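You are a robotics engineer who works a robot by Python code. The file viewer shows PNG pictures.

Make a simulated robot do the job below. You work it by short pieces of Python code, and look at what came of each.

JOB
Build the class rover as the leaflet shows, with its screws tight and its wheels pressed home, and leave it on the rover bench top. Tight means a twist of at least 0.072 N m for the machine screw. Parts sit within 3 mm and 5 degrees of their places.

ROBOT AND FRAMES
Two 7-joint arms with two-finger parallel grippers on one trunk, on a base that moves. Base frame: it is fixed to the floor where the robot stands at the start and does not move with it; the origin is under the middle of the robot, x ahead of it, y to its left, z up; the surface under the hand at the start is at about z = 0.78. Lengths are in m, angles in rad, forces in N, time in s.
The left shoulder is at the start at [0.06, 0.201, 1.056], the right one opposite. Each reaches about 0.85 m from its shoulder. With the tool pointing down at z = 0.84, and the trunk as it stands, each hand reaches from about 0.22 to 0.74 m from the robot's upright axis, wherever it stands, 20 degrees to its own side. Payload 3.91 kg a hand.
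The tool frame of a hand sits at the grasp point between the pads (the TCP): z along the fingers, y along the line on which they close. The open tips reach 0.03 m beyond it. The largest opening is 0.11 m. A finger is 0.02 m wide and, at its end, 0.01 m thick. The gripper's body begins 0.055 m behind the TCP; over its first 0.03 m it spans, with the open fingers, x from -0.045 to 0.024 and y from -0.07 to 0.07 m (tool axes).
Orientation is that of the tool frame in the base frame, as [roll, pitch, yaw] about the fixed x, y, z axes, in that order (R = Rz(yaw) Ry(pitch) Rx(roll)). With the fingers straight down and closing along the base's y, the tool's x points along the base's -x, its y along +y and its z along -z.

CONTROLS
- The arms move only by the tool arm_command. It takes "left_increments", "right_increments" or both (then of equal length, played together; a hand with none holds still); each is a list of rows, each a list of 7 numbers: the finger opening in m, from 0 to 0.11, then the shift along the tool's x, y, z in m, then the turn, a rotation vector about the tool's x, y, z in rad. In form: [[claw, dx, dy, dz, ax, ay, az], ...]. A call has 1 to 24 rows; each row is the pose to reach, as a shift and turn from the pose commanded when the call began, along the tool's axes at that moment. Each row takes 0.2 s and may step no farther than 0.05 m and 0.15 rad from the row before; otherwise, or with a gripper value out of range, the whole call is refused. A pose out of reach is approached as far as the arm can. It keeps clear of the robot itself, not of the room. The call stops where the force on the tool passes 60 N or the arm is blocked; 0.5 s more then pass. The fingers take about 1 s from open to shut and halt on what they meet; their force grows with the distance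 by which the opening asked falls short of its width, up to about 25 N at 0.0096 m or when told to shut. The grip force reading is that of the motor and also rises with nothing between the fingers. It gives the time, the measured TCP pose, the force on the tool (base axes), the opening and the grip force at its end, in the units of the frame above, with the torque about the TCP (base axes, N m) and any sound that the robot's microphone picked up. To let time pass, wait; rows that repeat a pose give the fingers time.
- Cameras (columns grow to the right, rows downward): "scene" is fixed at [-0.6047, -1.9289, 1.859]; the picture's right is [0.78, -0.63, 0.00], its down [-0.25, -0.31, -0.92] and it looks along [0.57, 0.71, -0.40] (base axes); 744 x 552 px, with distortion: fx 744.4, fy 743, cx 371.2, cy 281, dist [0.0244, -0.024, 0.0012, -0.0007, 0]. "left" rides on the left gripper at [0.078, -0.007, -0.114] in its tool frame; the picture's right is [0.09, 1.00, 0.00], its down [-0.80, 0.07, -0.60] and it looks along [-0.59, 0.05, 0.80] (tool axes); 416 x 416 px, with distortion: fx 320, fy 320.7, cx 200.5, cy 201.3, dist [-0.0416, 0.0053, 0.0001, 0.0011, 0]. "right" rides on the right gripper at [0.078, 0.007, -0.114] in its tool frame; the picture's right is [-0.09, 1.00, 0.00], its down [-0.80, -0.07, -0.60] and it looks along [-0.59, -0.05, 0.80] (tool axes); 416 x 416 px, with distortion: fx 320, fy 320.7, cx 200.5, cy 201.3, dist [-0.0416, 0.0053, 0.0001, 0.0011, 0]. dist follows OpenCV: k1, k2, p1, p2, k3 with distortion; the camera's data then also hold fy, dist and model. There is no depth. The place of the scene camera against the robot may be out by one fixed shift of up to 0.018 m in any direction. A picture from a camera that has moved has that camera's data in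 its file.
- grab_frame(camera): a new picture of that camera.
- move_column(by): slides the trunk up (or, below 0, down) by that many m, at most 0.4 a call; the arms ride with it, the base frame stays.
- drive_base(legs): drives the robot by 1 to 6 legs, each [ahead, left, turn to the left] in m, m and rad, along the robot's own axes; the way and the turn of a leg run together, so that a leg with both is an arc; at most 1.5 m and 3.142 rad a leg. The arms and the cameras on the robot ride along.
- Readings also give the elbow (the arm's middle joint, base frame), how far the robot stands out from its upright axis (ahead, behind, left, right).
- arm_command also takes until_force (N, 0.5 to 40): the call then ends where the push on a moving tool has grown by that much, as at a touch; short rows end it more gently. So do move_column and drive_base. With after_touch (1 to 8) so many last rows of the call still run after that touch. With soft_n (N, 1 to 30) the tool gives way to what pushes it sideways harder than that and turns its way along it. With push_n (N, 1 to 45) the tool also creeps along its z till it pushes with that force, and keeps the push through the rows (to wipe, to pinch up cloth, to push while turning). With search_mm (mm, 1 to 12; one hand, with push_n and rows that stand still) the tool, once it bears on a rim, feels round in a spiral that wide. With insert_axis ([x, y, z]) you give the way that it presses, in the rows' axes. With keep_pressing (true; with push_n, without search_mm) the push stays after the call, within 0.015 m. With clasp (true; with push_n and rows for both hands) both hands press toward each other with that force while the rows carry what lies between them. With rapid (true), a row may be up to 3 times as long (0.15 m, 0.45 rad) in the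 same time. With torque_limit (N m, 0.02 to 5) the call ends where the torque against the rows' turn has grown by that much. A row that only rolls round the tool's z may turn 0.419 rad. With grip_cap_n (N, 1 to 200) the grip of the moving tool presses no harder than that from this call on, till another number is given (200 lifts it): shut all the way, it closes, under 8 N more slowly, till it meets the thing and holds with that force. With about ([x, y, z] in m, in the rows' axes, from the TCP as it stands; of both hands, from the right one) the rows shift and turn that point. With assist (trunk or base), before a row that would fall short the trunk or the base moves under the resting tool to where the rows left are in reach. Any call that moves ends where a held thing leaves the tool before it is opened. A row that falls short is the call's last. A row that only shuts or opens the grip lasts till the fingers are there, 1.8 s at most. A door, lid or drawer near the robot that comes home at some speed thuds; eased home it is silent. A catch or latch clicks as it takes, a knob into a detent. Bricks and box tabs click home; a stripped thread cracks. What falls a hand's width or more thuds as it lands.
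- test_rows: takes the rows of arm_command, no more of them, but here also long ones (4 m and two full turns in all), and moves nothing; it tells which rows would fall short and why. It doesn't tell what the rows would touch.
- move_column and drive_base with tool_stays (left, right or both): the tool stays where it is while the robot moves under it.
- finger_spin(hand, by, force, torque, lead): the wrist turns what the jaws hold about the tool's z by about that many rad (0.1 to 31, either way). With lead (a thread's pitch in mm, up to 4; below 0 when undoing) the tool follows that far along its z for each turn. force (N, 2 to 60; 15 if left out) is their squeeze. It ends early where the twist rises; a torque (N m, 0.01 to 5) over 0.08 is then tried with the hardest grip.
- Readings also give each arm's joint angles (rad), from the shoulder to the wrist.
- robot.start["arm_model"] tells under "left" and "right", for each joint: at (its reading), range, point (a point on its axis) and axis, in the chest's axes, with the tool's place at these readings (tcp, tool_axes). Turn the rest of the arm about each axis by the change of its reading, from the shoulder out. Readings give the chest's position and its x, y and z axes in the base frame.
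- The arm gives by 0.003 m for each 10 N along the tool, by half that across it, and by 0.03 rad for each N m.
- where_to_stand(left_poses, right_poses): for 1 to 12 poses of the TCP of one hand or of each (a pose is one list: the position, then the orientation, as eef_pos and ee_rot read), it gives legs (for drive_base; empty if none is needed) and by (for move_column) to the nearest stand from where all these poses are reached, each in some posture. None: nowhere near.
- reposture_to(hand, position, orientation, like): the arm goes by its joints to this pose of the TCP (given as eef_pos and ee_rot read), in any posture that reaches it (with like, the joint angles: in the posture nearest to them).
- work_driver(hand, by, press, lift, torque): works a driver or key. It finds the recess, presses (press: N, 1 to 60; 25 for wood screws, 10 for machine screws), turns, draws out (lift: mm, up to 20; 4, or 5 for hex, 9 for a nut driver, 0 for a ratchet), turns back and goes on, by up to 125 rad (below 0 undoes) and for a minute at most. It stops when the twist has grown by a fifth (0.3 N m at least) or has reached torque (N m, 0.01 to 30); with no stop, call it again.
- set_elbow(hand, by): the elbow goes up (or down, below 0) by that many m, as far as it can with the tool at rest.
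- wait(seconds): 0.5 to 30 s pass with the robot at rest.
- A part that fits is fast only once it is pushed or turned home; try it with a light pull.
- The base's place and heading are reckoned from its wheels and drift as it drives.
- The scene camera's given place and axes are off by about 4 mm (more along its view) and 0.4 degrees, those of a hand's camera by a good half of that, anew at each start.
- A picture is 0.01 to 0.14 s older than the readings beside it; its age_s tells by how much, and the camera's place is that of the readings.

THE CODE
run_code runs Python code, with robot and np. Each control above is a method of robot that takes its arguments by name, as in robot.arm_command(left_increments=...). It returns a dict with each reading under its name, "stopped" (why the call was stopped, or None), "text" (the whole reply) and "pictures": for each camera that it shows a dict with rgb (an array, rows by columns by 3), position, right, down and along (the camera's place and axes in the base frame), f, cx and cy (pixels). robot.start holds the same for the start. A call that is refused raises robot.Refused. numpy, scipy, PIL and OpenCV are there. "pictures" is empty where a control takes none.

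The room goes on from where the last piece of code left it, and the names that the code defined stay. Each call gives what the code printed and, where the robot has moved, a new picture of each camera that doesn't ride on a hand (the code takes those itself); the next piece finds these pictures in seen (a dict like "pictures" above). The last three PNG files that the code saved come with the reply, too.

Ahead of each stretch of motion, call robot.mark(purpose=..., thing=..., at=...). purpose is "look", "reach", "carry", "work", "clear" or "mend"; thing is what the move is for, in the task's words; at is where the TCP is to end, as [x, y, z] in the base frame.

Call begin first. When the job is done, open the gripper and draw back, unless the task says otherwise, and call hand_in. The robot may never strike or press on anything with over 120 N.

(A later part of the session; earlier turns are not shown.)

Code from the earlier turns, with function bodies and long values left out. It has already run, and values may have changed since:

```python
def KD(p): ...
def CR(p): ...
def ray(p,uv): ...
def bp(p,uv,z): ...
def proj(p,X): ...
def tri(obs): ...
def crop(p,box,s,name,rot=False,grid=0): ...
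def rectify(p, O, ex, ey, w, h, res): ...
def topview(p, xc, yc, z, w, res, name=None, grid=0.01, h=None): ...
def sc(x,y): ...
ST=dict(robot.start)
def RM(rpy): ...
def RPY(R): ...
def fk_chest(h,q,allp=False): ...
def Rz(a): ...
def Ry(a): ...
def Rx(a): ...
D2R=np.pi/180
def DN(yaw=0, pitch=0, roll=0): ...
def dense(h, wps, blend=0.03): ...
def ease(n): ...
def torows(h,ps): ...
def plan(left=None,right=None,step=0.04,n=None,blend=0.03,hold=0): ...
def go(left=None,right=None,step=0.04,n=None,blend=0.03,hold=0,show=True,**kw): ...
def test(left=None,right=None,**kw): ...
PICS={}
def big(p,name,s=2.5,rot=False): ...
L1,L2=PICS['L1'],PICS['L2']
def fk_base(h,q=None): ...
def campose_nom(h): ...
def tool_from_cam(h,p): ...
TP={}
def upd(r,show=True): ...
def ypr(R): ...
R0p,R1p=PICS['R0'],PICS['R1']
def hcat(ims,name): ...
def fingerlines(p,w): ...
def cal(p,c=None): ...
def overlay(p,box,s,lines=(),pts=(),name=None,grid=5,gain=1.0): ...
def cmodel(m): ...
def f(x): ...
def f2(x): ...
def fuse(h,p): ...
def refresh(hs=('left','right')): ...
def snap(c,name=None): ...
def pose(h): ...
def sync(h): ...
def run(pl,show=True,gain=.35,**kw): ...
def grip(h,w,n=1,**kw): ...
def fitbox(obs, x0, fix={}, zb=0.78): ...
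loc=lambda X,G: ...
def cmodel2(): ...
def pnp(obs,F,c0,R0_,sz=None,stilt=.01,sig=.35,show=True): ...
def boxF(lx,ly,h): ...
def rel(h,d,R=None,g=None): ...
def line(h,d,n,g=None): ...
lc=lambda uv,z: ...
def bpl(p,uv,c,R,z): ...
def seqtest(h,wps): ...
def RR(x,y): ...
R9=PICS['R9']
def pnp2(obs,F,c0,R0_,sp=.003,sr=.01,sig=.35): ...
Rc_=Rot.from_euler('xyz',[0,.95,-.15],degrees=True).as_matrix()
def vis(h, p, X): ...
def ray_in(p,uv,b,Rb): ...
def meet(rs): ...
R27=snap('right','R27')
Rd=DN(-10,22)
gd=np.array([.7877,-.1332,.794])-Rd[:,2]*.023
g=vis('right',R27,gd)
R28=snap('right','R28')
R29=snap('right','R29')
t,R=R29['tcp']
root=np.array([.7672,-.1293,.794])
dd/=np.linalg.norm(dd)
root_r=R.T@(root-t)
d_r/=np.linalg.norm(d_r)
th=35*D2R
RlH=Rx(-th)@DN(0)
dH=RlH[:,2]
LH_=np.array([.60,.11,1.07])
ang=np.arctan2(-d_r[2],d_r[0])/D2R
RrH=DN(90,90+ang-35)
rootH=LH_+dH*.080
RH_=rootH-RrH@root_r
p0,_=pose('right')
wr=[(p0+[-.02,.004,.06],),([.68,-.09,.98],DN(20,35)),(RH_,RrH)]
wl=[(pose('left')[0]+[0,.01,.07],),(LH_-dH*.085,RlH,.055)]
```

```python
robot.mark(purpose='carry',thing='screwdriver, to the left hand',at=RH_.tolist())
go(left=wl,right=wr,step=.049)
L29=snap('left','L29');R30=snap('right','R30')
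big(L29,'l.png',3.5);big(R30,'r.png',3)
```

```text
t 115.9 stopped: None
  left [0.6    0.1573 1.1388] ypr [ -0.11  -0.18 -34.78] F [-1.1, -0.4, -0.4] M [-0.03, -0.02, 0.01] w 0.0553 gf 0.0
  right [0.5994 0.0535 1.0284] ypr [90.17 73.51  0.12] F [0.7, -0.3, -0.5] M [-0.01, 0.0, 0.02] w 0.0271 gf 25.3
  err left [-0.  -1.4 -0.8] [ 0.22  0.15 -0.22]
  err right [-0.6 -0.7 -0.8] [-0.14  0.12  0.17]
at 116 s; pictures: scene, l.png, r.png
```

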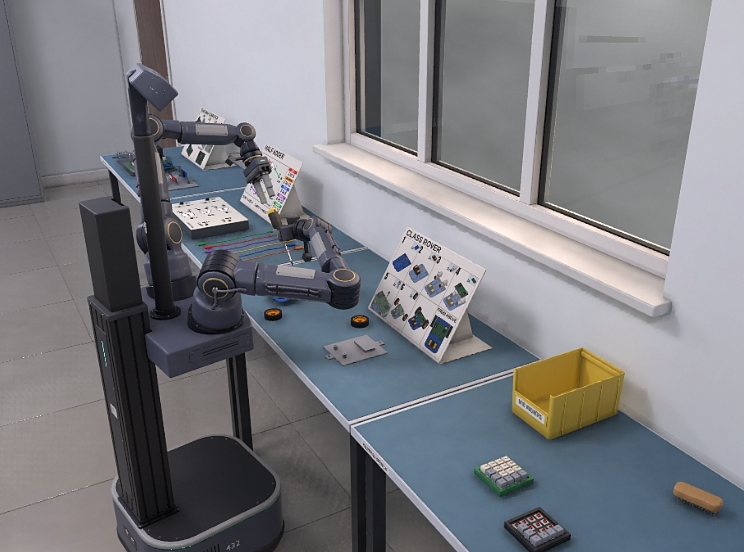

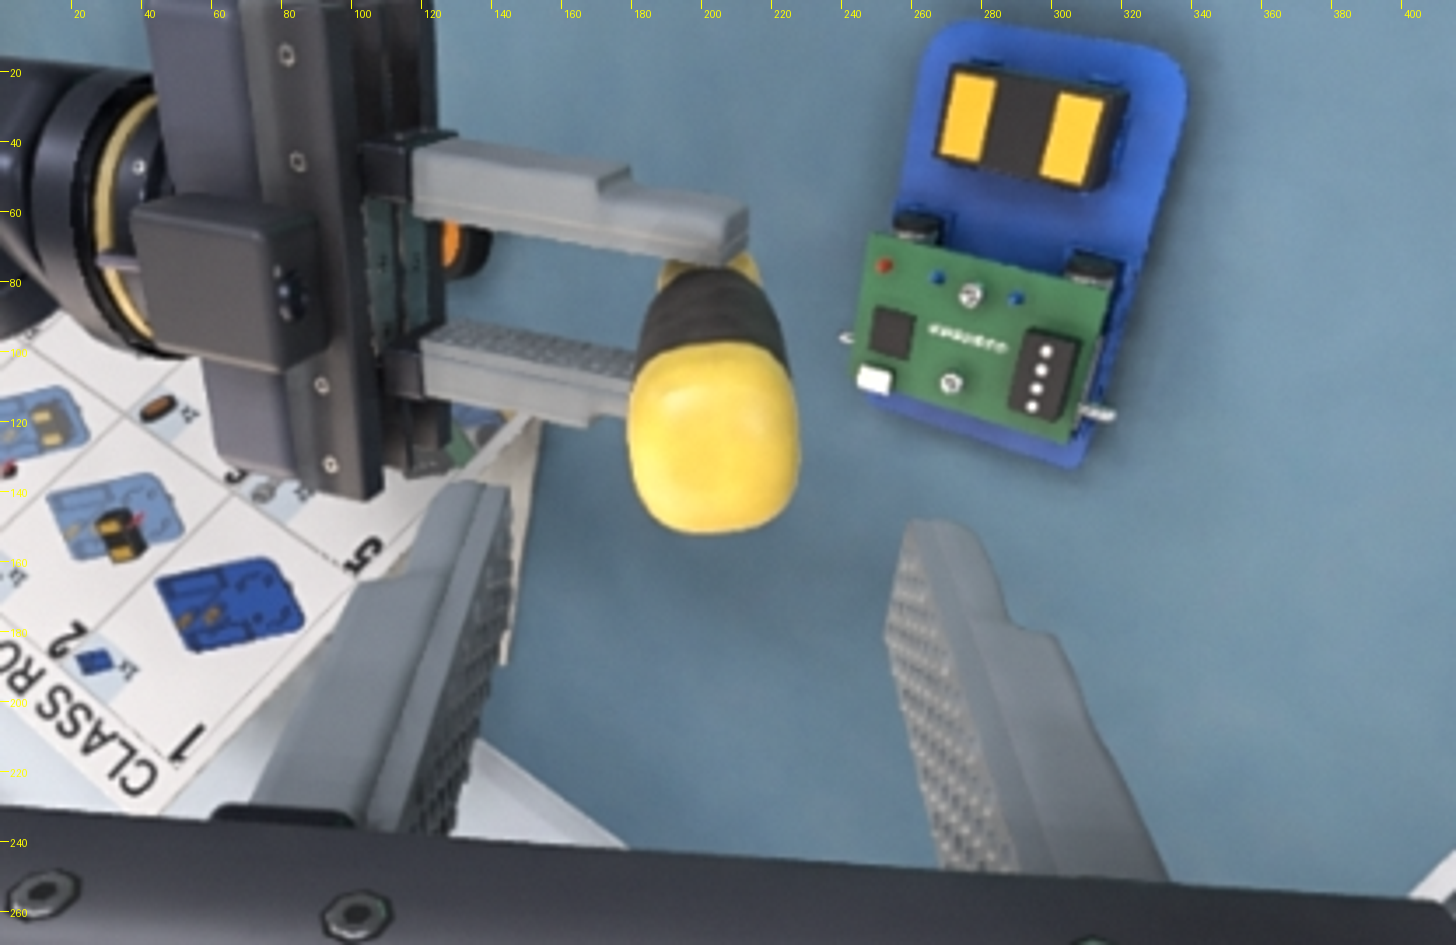

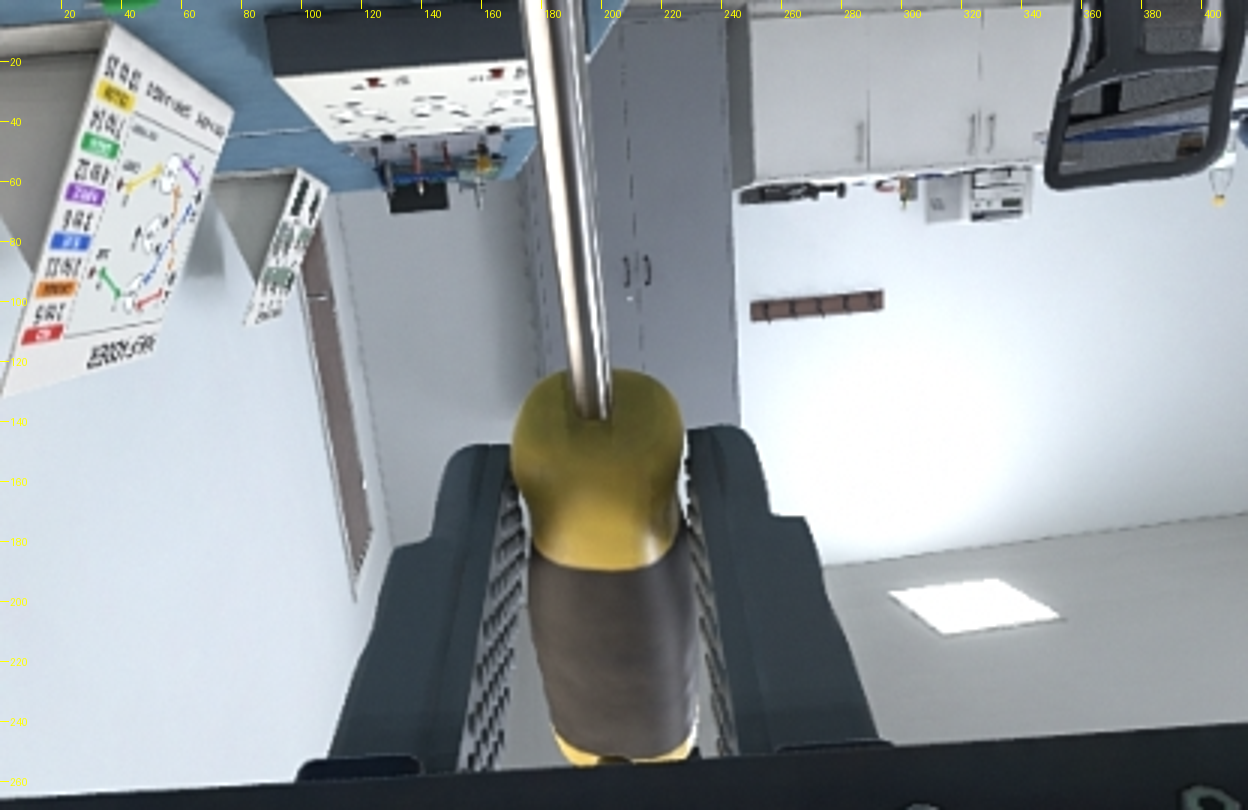

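```python
t,R=R30['tcp']
def ring(o,d,xa,s,w,n=40):
    ya=np.cross(d,xa);a=np.linspace(0,2*np.pi,n);e=2/3.2
    return o-d*s+np.outer(np.sign(np.cos(a))*np.abs(np.cos(a))**e,xa)*w/2+np.outer(np.sign(np.sin(a))*np.abs(np.sin(a))**e,ya)*w/2
o=t+R@root_r;d=R@d_r
rings=[ring(o,d,R[:,1],s,w) for s,w in((.006,.027),(.055,.031),(.092,.033),(.108,.026))]
fl=[np.array([[x,y,z] for x,y,z in L])@R.T+t for L in([(-.01,.0145,-.03),(-.01,.0145,.0295),(.01,.0145,.0295),(.01,.0245,.0295),(-.01,.0245,.0295),(-.01,.0145,.0295)],[(-.01,-.0145,-.03),(-.01,-.0145,.0295)])]
overlay(L29,(110,30,250,165),9,lines=rings+[(f_,(0,255,0)) for f_ in fl]+[(np.array([o+d*.099,o-d*.108]),(0,0,255))],name='a.png')
overlay(R30,(150,0,250,265),4.5,lines=rings+[(np.array([o+d*.07,o-d*.108]),(0,0,255))],name='b.png')
S3=snap('scene','S3');overlay(S3,(245,180,330,280),10,name='c.png',lines=[np.array([o+d*.099,o-d*.108])])
```

```text
at 116 s; pictures: a.png, b.png, c.png
```

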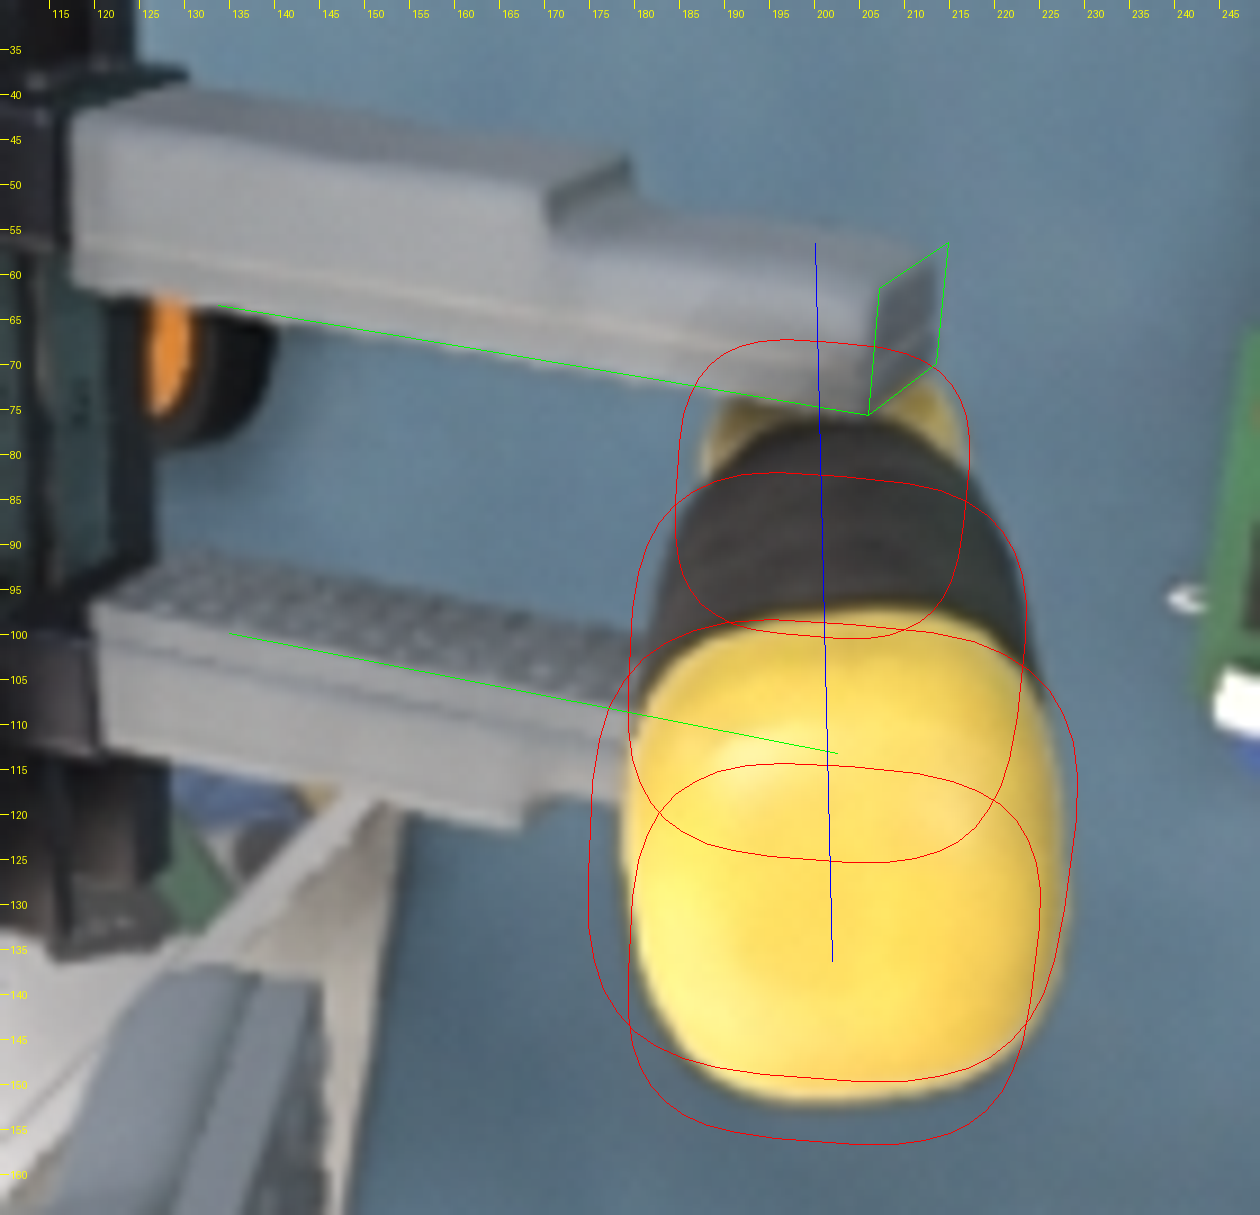

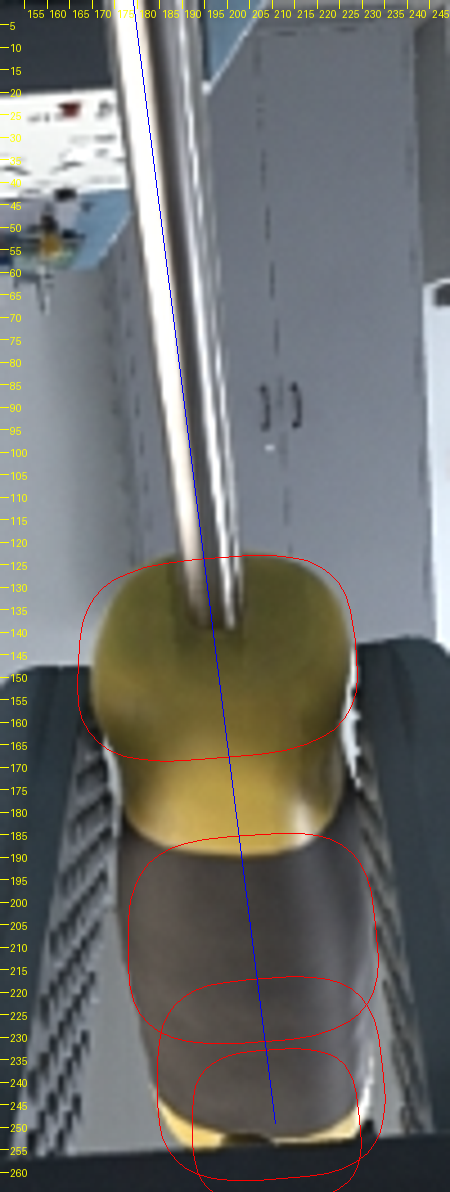

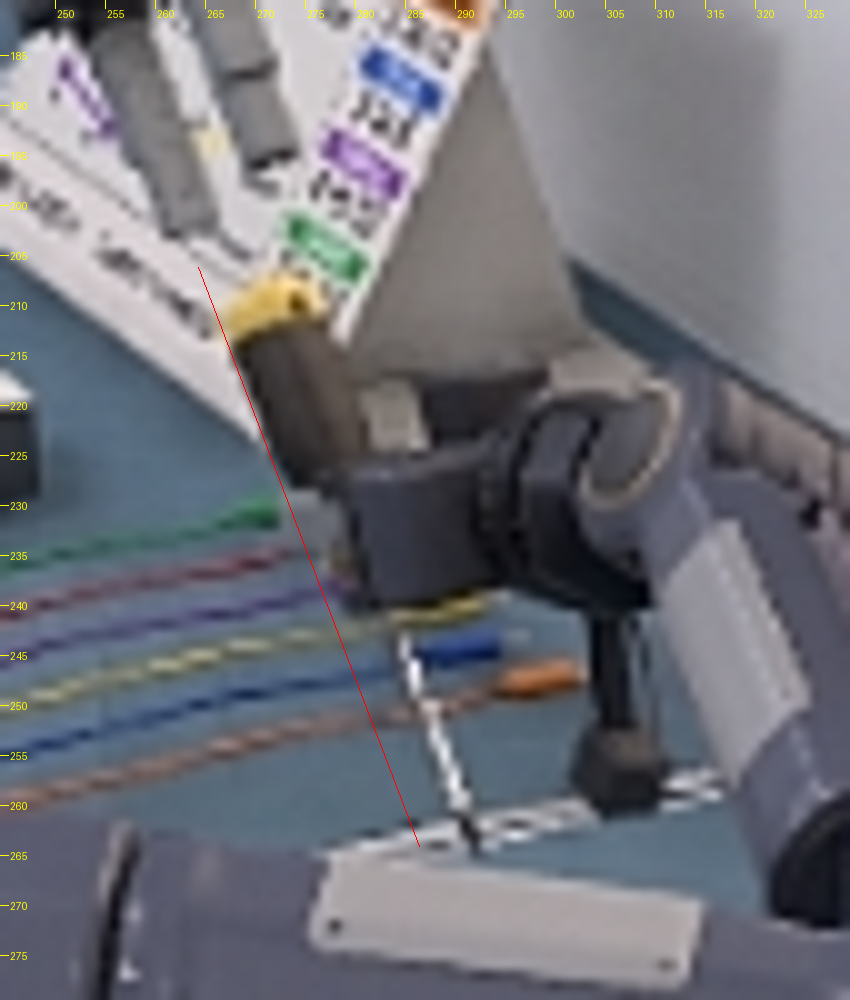

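```python
def edges(p,row,a,b,sm=1):
    g=p['rgb'][row-sm:row+sm+1].astype(float).mean(0); gr=np.abs(np.diff(g,axis=0)).sum(1)
    out=[]
    for lo,hi in(a,b):
        i=lo+np.argmax(gr[lo:hi]); w=gr[i-1:i+2]; out.append(float((w*np.arange(i-1,i+2)).sum()/w.sum()+.5))
    return out
hcat([overlay(R30,(165,0,235,140),7),overlay(R30,(165,130,240,262),7)],'a.png')
t,R=R30['tcp']
def on_axis(uv):
    oo,dr=ray_in(R30,uv,t,R); n=np.cross(d_r,[0,1,0]); X=oo+dr*((root_r-oo)@n)/(dr@n); return X
pts=[]
for row,a,b in((8,(168,177),(190,199)),(40,(173,182),(193,201)),(100,(181,189),(198,206)),(146,(165,174),(224,231)),(205,(172,181),(228,236)),(240,(178,187),(228,236))):
    e=edges(R29,row,a,b);X=on_axis((np.mean(e),row));pts.append(X);print(row,np.round(e,1),'s',round(-(X-root_r)@d_r*1000,1),'y',round(X[1]*1000,2),'w',round((on_axis((e[1],row))[1]-on_axis((e[0],row))[1])*1000,1))
```

```text
8 [173.3 193.8] s -50.6 y 0.97 w 6.0
40 [177.6 196.3] s -40.8 y 0.87 w 5.9
100 [185.6 201.6] s -17.5 y 0.66 w 6.0
146 [170.2 227.5] s 7.0 y 0.52 w 25.0
205 [172.1 231.3] s 52.9 y -1.9 w 32.7
240 [183.4 231.3] s 94.2 y -1.48 w 31.5
at 116 s; pictures: a.png
```

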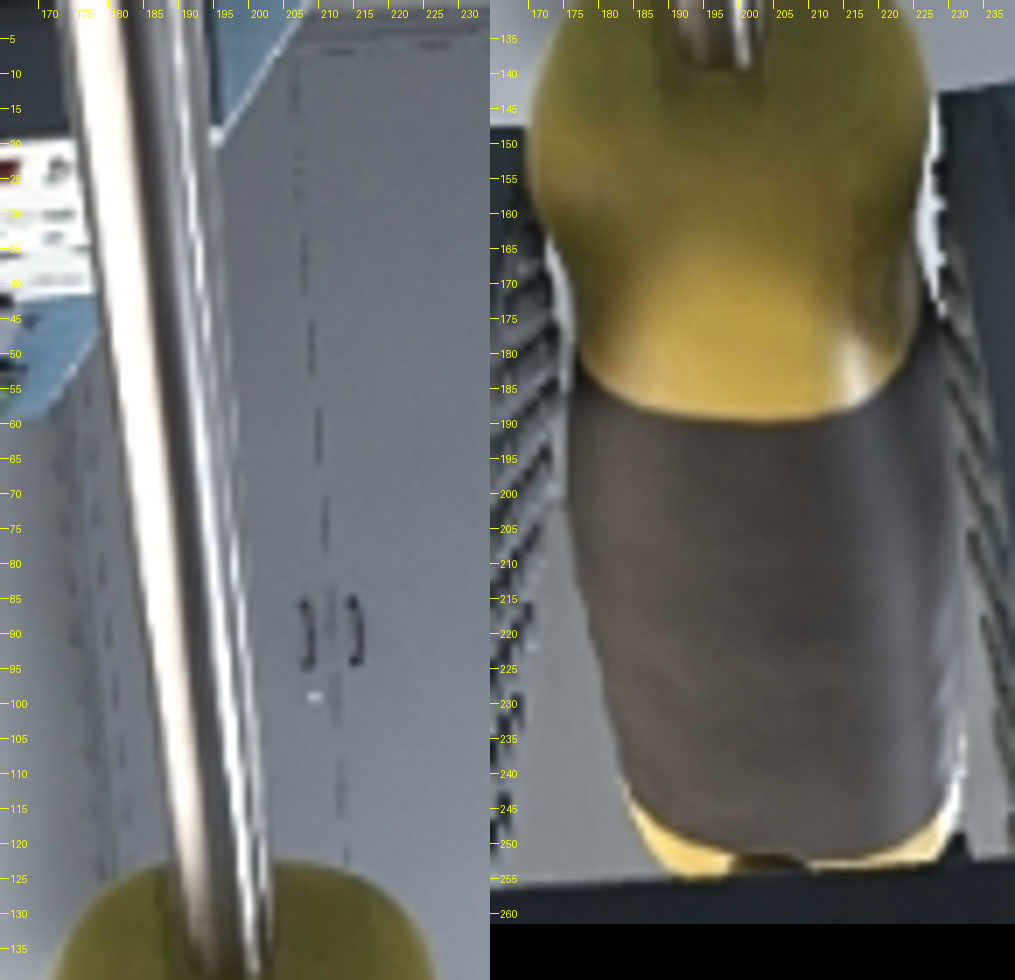

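```python
t,R=R30['tcp']
o=t+R@(root_r+[0,.00053,0]); d=R@(d_r+[0,.0085,0]); d/=np.linalg.norm(d)
xl=R[:,1]-d*(R[:,1]@d); xl/=np.linalg.norm(xl); Rl=np.array([xl,np.cross(d,xl),d]).T
gl=vis('left',L29,o-d*.077+Rl[:,1]*.0009); print(gl,ypr(Rl))
dR=pose('left')[1]@L29['tcp'][1].T
robot.mark(purpose='reach',thing='screwdriver handle',at=gl.tolist())
go(left=[(gl-d*.055,Rl),(gl,)],step=.025,blend=.01)
L30=snap('left','L30');R31=snap('right','R31')
rings=[ring(o,d,R[:,1],s,w) for s,w in((.006,.025),(.055,.030),(.088,.0315))]
overlay(L30,(110,60,290,260),6,lines=rings+[(np.array([o+d*.099,o-d*.102]),(0,0,255))],name='a.png');big(R31,'r.png',3)
```

```text
[0.5995 0.1093 1.0667] [  0.26  -0.63 -35.14]
t 117.5 stopped: None
  left [0.601  0.1086 1.0661] ypr [  0.59  -0.61 -35.13] F [-0.3, 0.7, -0.7] M [-0.01, -0.01, -0.02] w 0.0553 gf 0.1
  right [0.5994 0.0534 1.0288] ypr [90.17 73.53  0.08] F [-0.3, 0.5, -0.9] M [0.0, -0.01, 0.01] w 0.0271 gf 25.4
  err left [ 1.5 -0.7 -0.6] [ 0.01 -0.02  0.35]
at 118 s; pictures: scene, a.png, r.png
```

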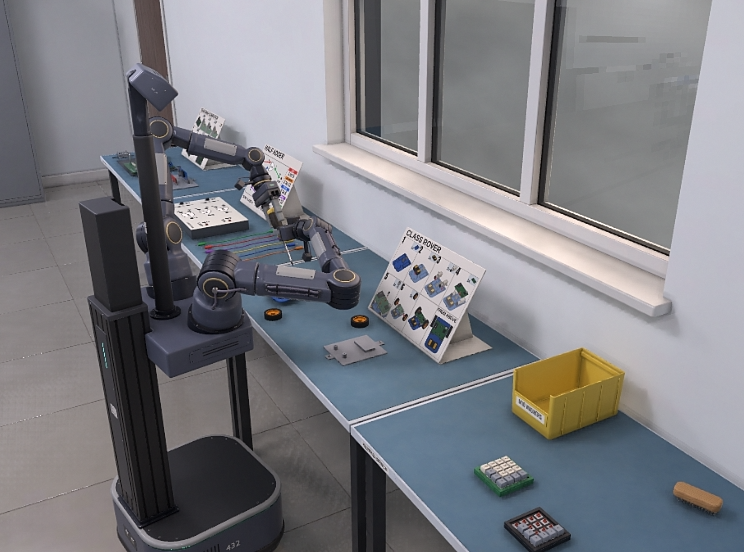

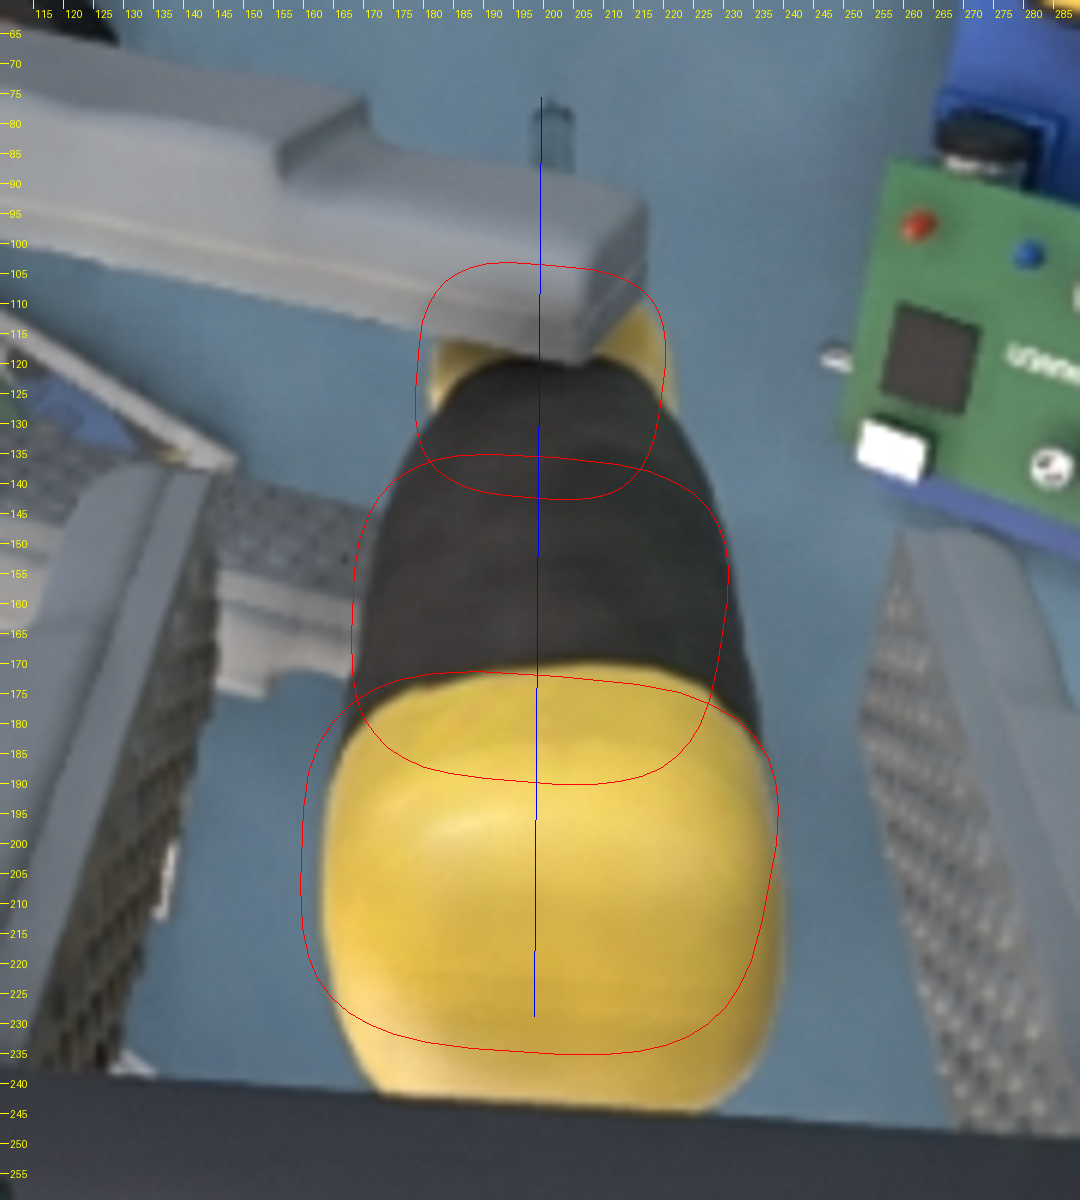

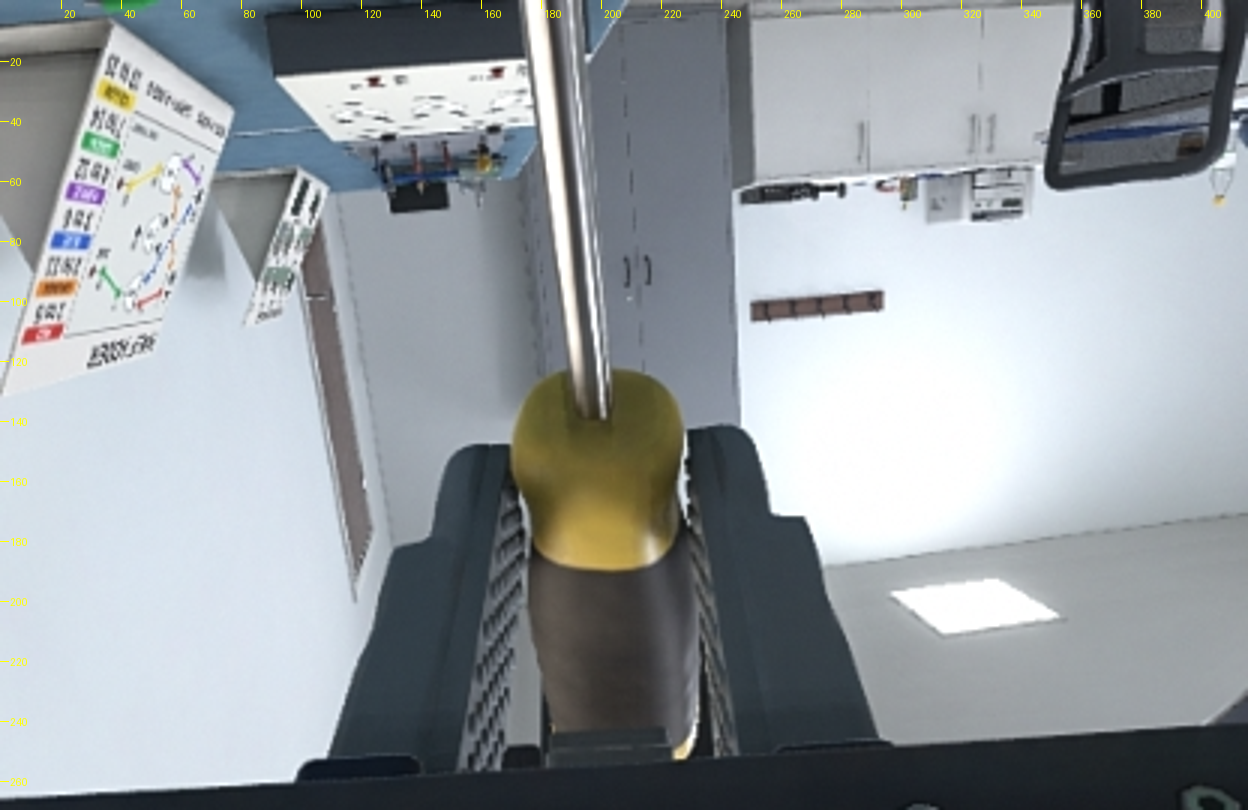

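```python
tl,Rl_m=TP['left']
fl=[np.array([[-.01,-.0286,0],[-.01,-.0286,.0295],[.01,-.0286,.0295],[.01,-.0286,0]])@Rl_m.T+tl, np.array([[-.01,-.0376,.0295],[.01,-.0376,.0295]])@Rl_m.T+tl]
overlay(R31,(165,215,245,262),16,lines=fl+[(np.array([o-d*.03,o-d*.102]),(0,0,255))],name='a.png',gain=1.8)
print('axis in left tool',[(Rl_m.T@(o-d*s-tl)*1000) for s in(-.099,0,.077)])
oo,dr=ray_in(L30,(201.3,76),tl,Rl_m); print('tip',(oo+dr*(.176-oo[2])/dr[2])*1000)
```

```text
axis in left tool [array([  2.1921,  -1.1083, 176.1165]), array([ 1.8208, -1.1031, 77.1172]), array([ 1.5321, -1.0991,  0.1177])]
tip [  2.0734   0.2058 176.    ]
at 118 s; pictures: a.png
```

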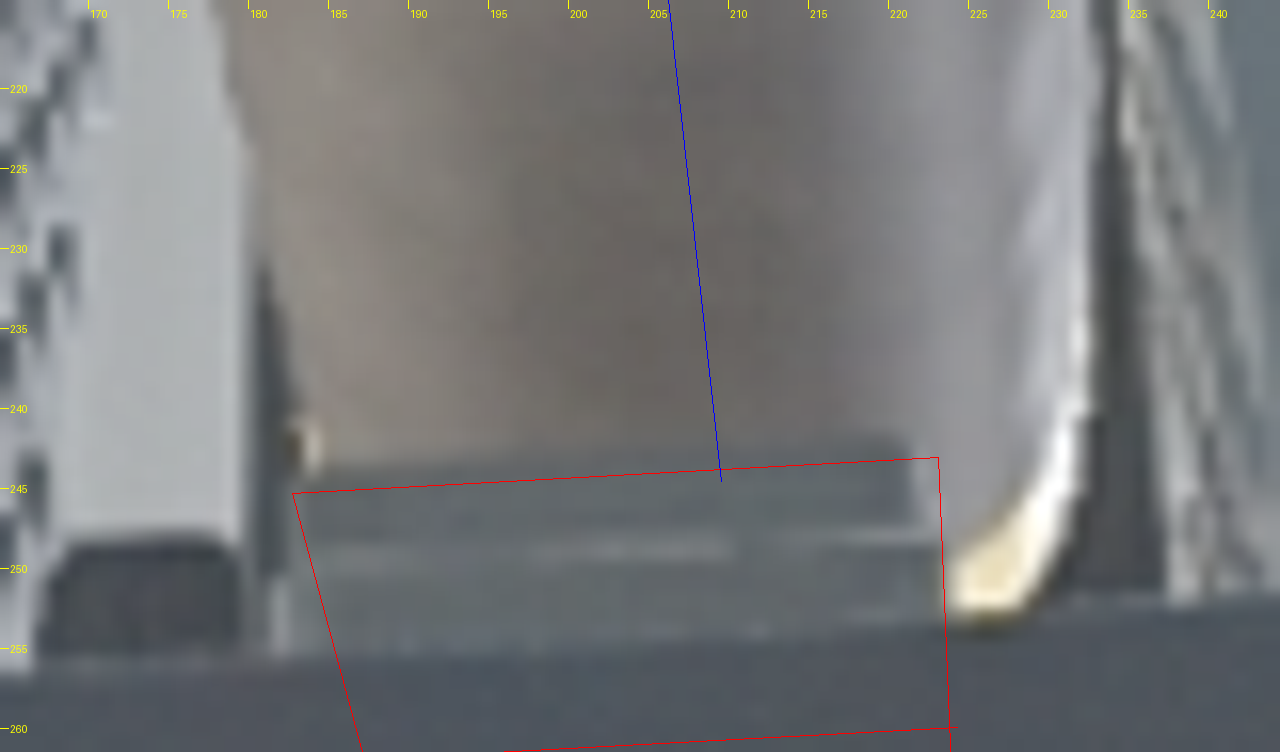

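```python
p0,Q=pose('left'); p1=p0+Q@[.0016,0,0]; Q1=Q@Ry(.2*D2R)
run({'left':[(p1,Q1,.05),(p1,Q1,.0)]})
assert .026<ST['left_grip_width']<.036
L31=snap('left','L31')
HO={h:(TP[h][0].copy(),TP[h][1].copy()) for h in TP}
robot.mark(purpose='clear',thing='screwdriver',at=TP['right'][0].tolist())
grip('right',.055)
L32=snap('left','L32');R32=snap('right','R32')
hcat([overlay(L31,(140,60,260,260),5),overlay(L32,(140,60,260,260),5)],'a.png');overlay(R32,(130,0,270,265),4,name='b.png')
tl,Rl_m=TP['left']
```

```text
t 118.7 stopped: None
  left [0.5993 0.1092 1.0667] ypr [  0.18  -0.82 -35.12] F [0.0, -0.1, -0.2] M [0.04, -0.01, 0.01] w 0.0292 gf 25.3
  right [0.5993 0.0546 1.0299] ypr [90.13 73.6   0.12] F [0.1, 0.3, 0.8] M [0.04, 0.03, 0.04] w 0.0271 gf 24.9
  err left [0.9 0.1 0.2] [ 0.01  0.   -0.19]
t 119.7 stopped: None
  left [0.5994 0.1092 1.0669] ypr [  0.2   -0.88 -35.13] F [-1.2, -0.7, -0.5] M [0.04, -0.03, 0.02] w 0.0292 gf 24.7
  right [0.5989 0.0545 1.0303] ypr [90.05 73.54  0.16] F [0.4, 0.5, -0.5] M [0.0, -0.01, 0.04] w 0.0552 gf 0.0
  err right [-0.8  0.6  1.5] [-0.06  0.12 -0.02]
at 120 s; pictures: scene, a.png, b.png
```

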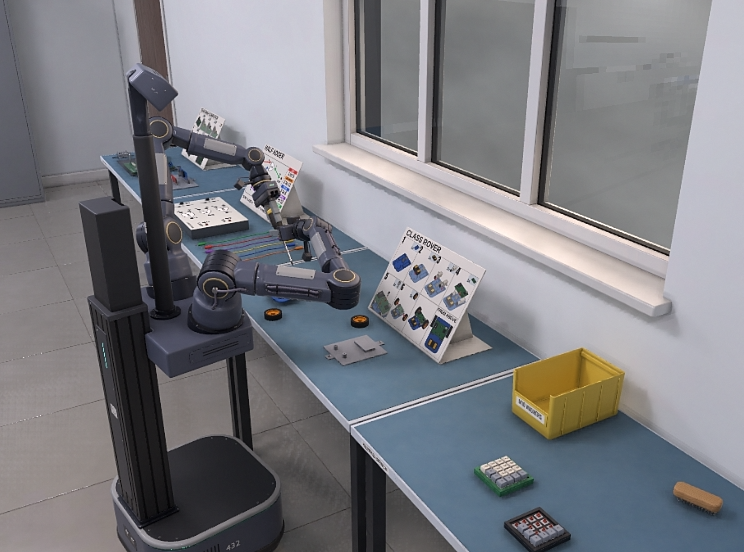

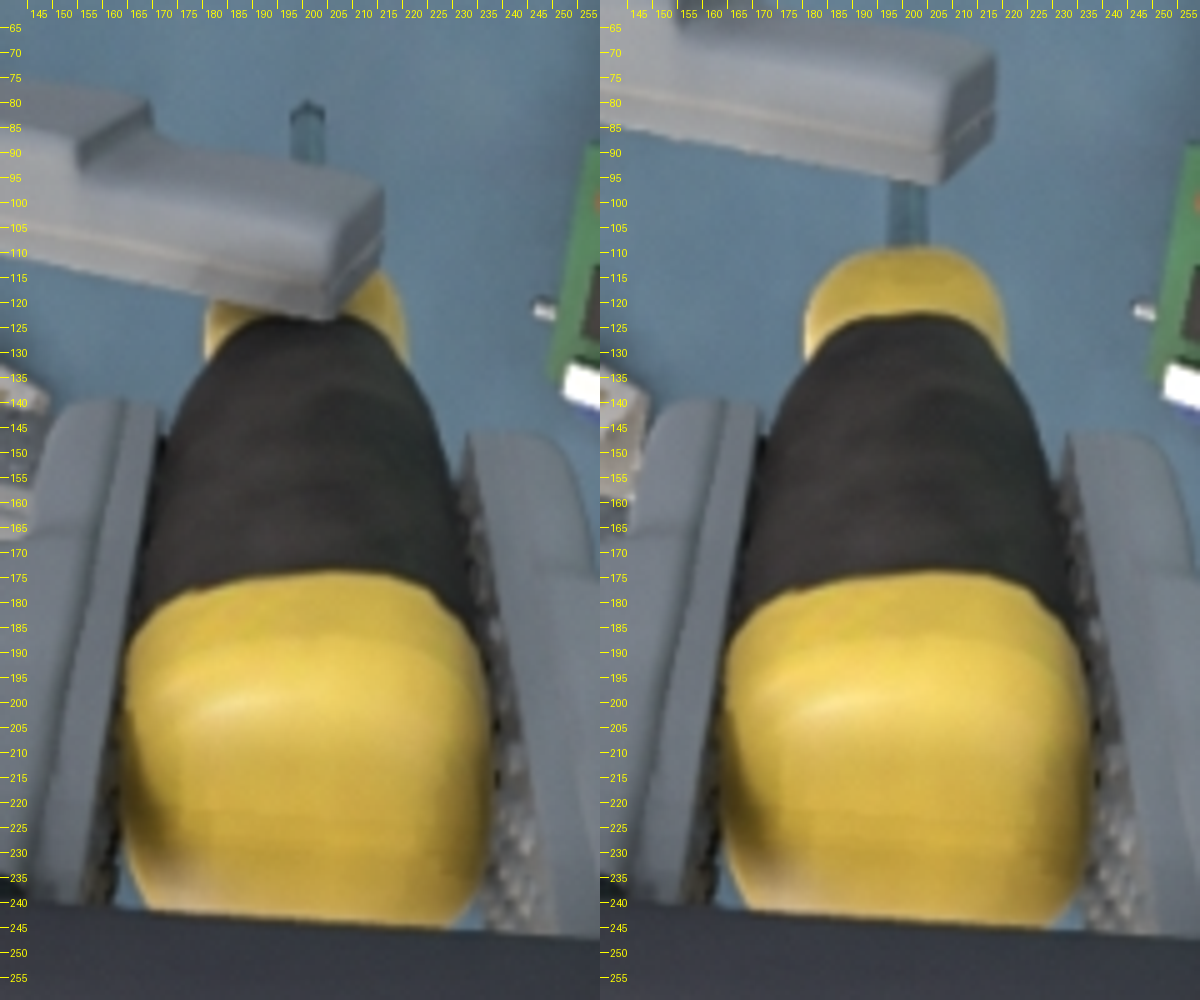

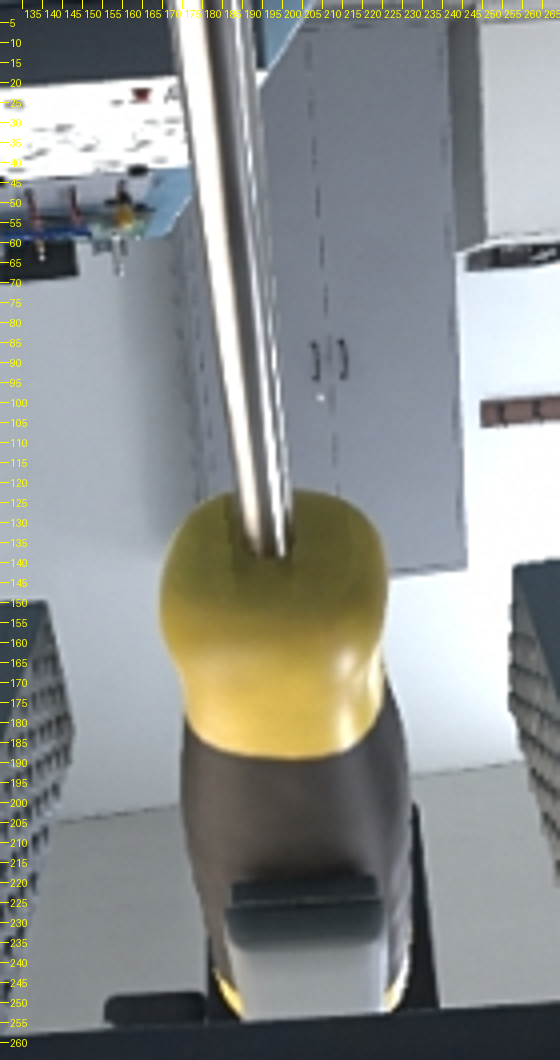

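```python
oo,dr=ray_in(L31,(201,79.3),*L31['tcp']); print('tip',(oo+dr*(.176-oo[2])/dr[2])*1000)
Rh=DN(90,50); gh=np.array([.5777,.067+.005,.7957+.003+.0077])-Rh[:,2]*.030; print(gh)
Rv=Rc_@DN(0); gs=np.array([.6675,.067,.825])-Rv[:,2]*(.176+.018)
q0,Q=pose('right')
wr=[(q0-Q[:,2]*.07,),(gh-Rh[:,2]*.07,Rh,.05),(gh-Rh[:,2]*.03,)]
wl=[(gs+[0,0,.015],Rv),(gs,)]
pl=plan(left=wl,right=wr,step=.035,blend=.025)
n=len(pl['right']); pl['left']=[(*pose('left'),0.)]*3+plan(left=wl,n=n-3,blend=.015)['left']
for a,b in zip(pl['left'],pl['right']):
    sh=[a[0]+a[1][:,2]*s for s in np.linspace(0,.176,12)]; fg=[b[0]+b[1]@[0,y,z] for y in(-.035,0,.035) for z in(.03,0,-.03)]+[b[0]+b[1]@[x,y,-.06] for x in(-.045,.024) for y in(-.07,0,.07)]+[b[0]+b[1]@[.078,0,-.114]]
    print(round(min(np.linalg.norm(u-v) for u in sh for v in fg),3),end=' ')
print(robot.test_rows(**{h+'_increments':torows(h,ps) for h,ps in pl.items()})['text'])
```

```text
tip [ -0.7729   0.1967 176.    ]
[0.5777 0.049  0.8257]
0.009 0.026 0.05 0.045 0.036 0.027 0.033 0.048 0.062 0.063 0.06 every row is in reach
at 120 s; pictures: scene
```

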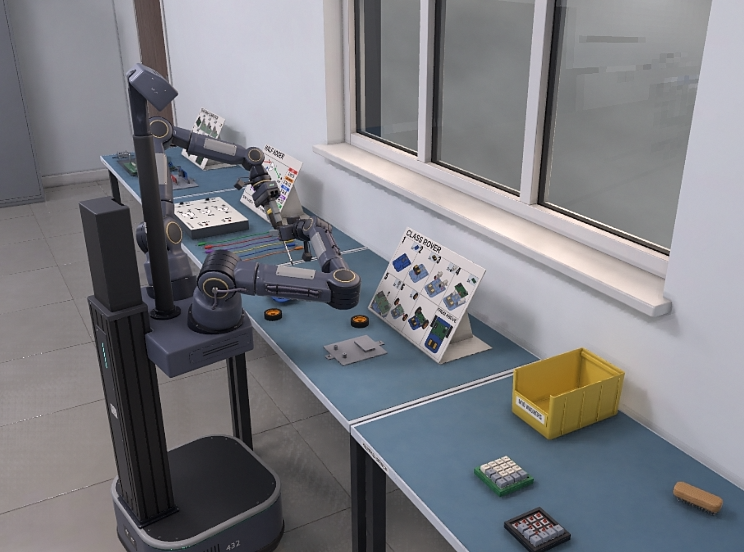

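```python
wr=[(q0-Q[:,2]*.095,),(gh-Rh[:,2]*.085,Rh,.05),(gh-Rh[:,2]*.03,)]
pl=plan(left=wl,right=wr,step=.035,blend=.025)
n=len(pl['right']); pl['left']=[(*pose('left'),0.)]*2+plan(left=wl,n=n-2,blend=.015)['left']
for a,b in zip(pl['left'],pl['right']):
    sh=[a[0]+a[1][:,2]*s for s in np.linspace(0,.176,12)]; fg=[b[0]+b[1]@[0,y,z] for y in(-.035,0,.035) for z in(.03,0,-.03)]+[b[0]+b[1]@[x,y,-.06] for x in(-.045,.024) for y in(-.07,0,.07)]+[b[0]+b[1]@[.078,0,-.114]]
    print(round(min(np.linalg.norm(u-v) for u in sh for v in fg),3),end=' ')
robot.mark(purpose='carry',thing='screwdriver to the rear screw; other hand to the rover',at=gs.tolist())
run(pl)
L33=snap('left','L33');R33=snap('right','R33')
big(R33,'r.png',3.5);overlay(L33,(150,20,260,130),11,name='l.png')
```

```text
0.009 0.026 0.06 0.079 0.07 0.058 0.053 0.056 0.063 0.065 0.063 0.06 t 122.7 stopped: None
  left [0.6701 0.0654 1.018 ] ypr [ 0.11 -0.96  0.21] F [-0.3, -0.4, -0.5] M [0.02, -0.02, -0.03] w 0.0292 gf 24.4
  right [0.5771 0.0259 0.8428] ypr [89.79 50.13  0.09] F [1.0, -0.8, 0.0] M [-0.03, -0.01, 0.03] w 0.0501 gf 0.1
  err left [-0.6 -1.6 -0.9] [0.21 0.01 0.26]
  err right [-0.6 -0.2 -2.2] [ 0.13  0.09 -0.21]
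at 123 s; pictures: scene, r.png, l.png
```

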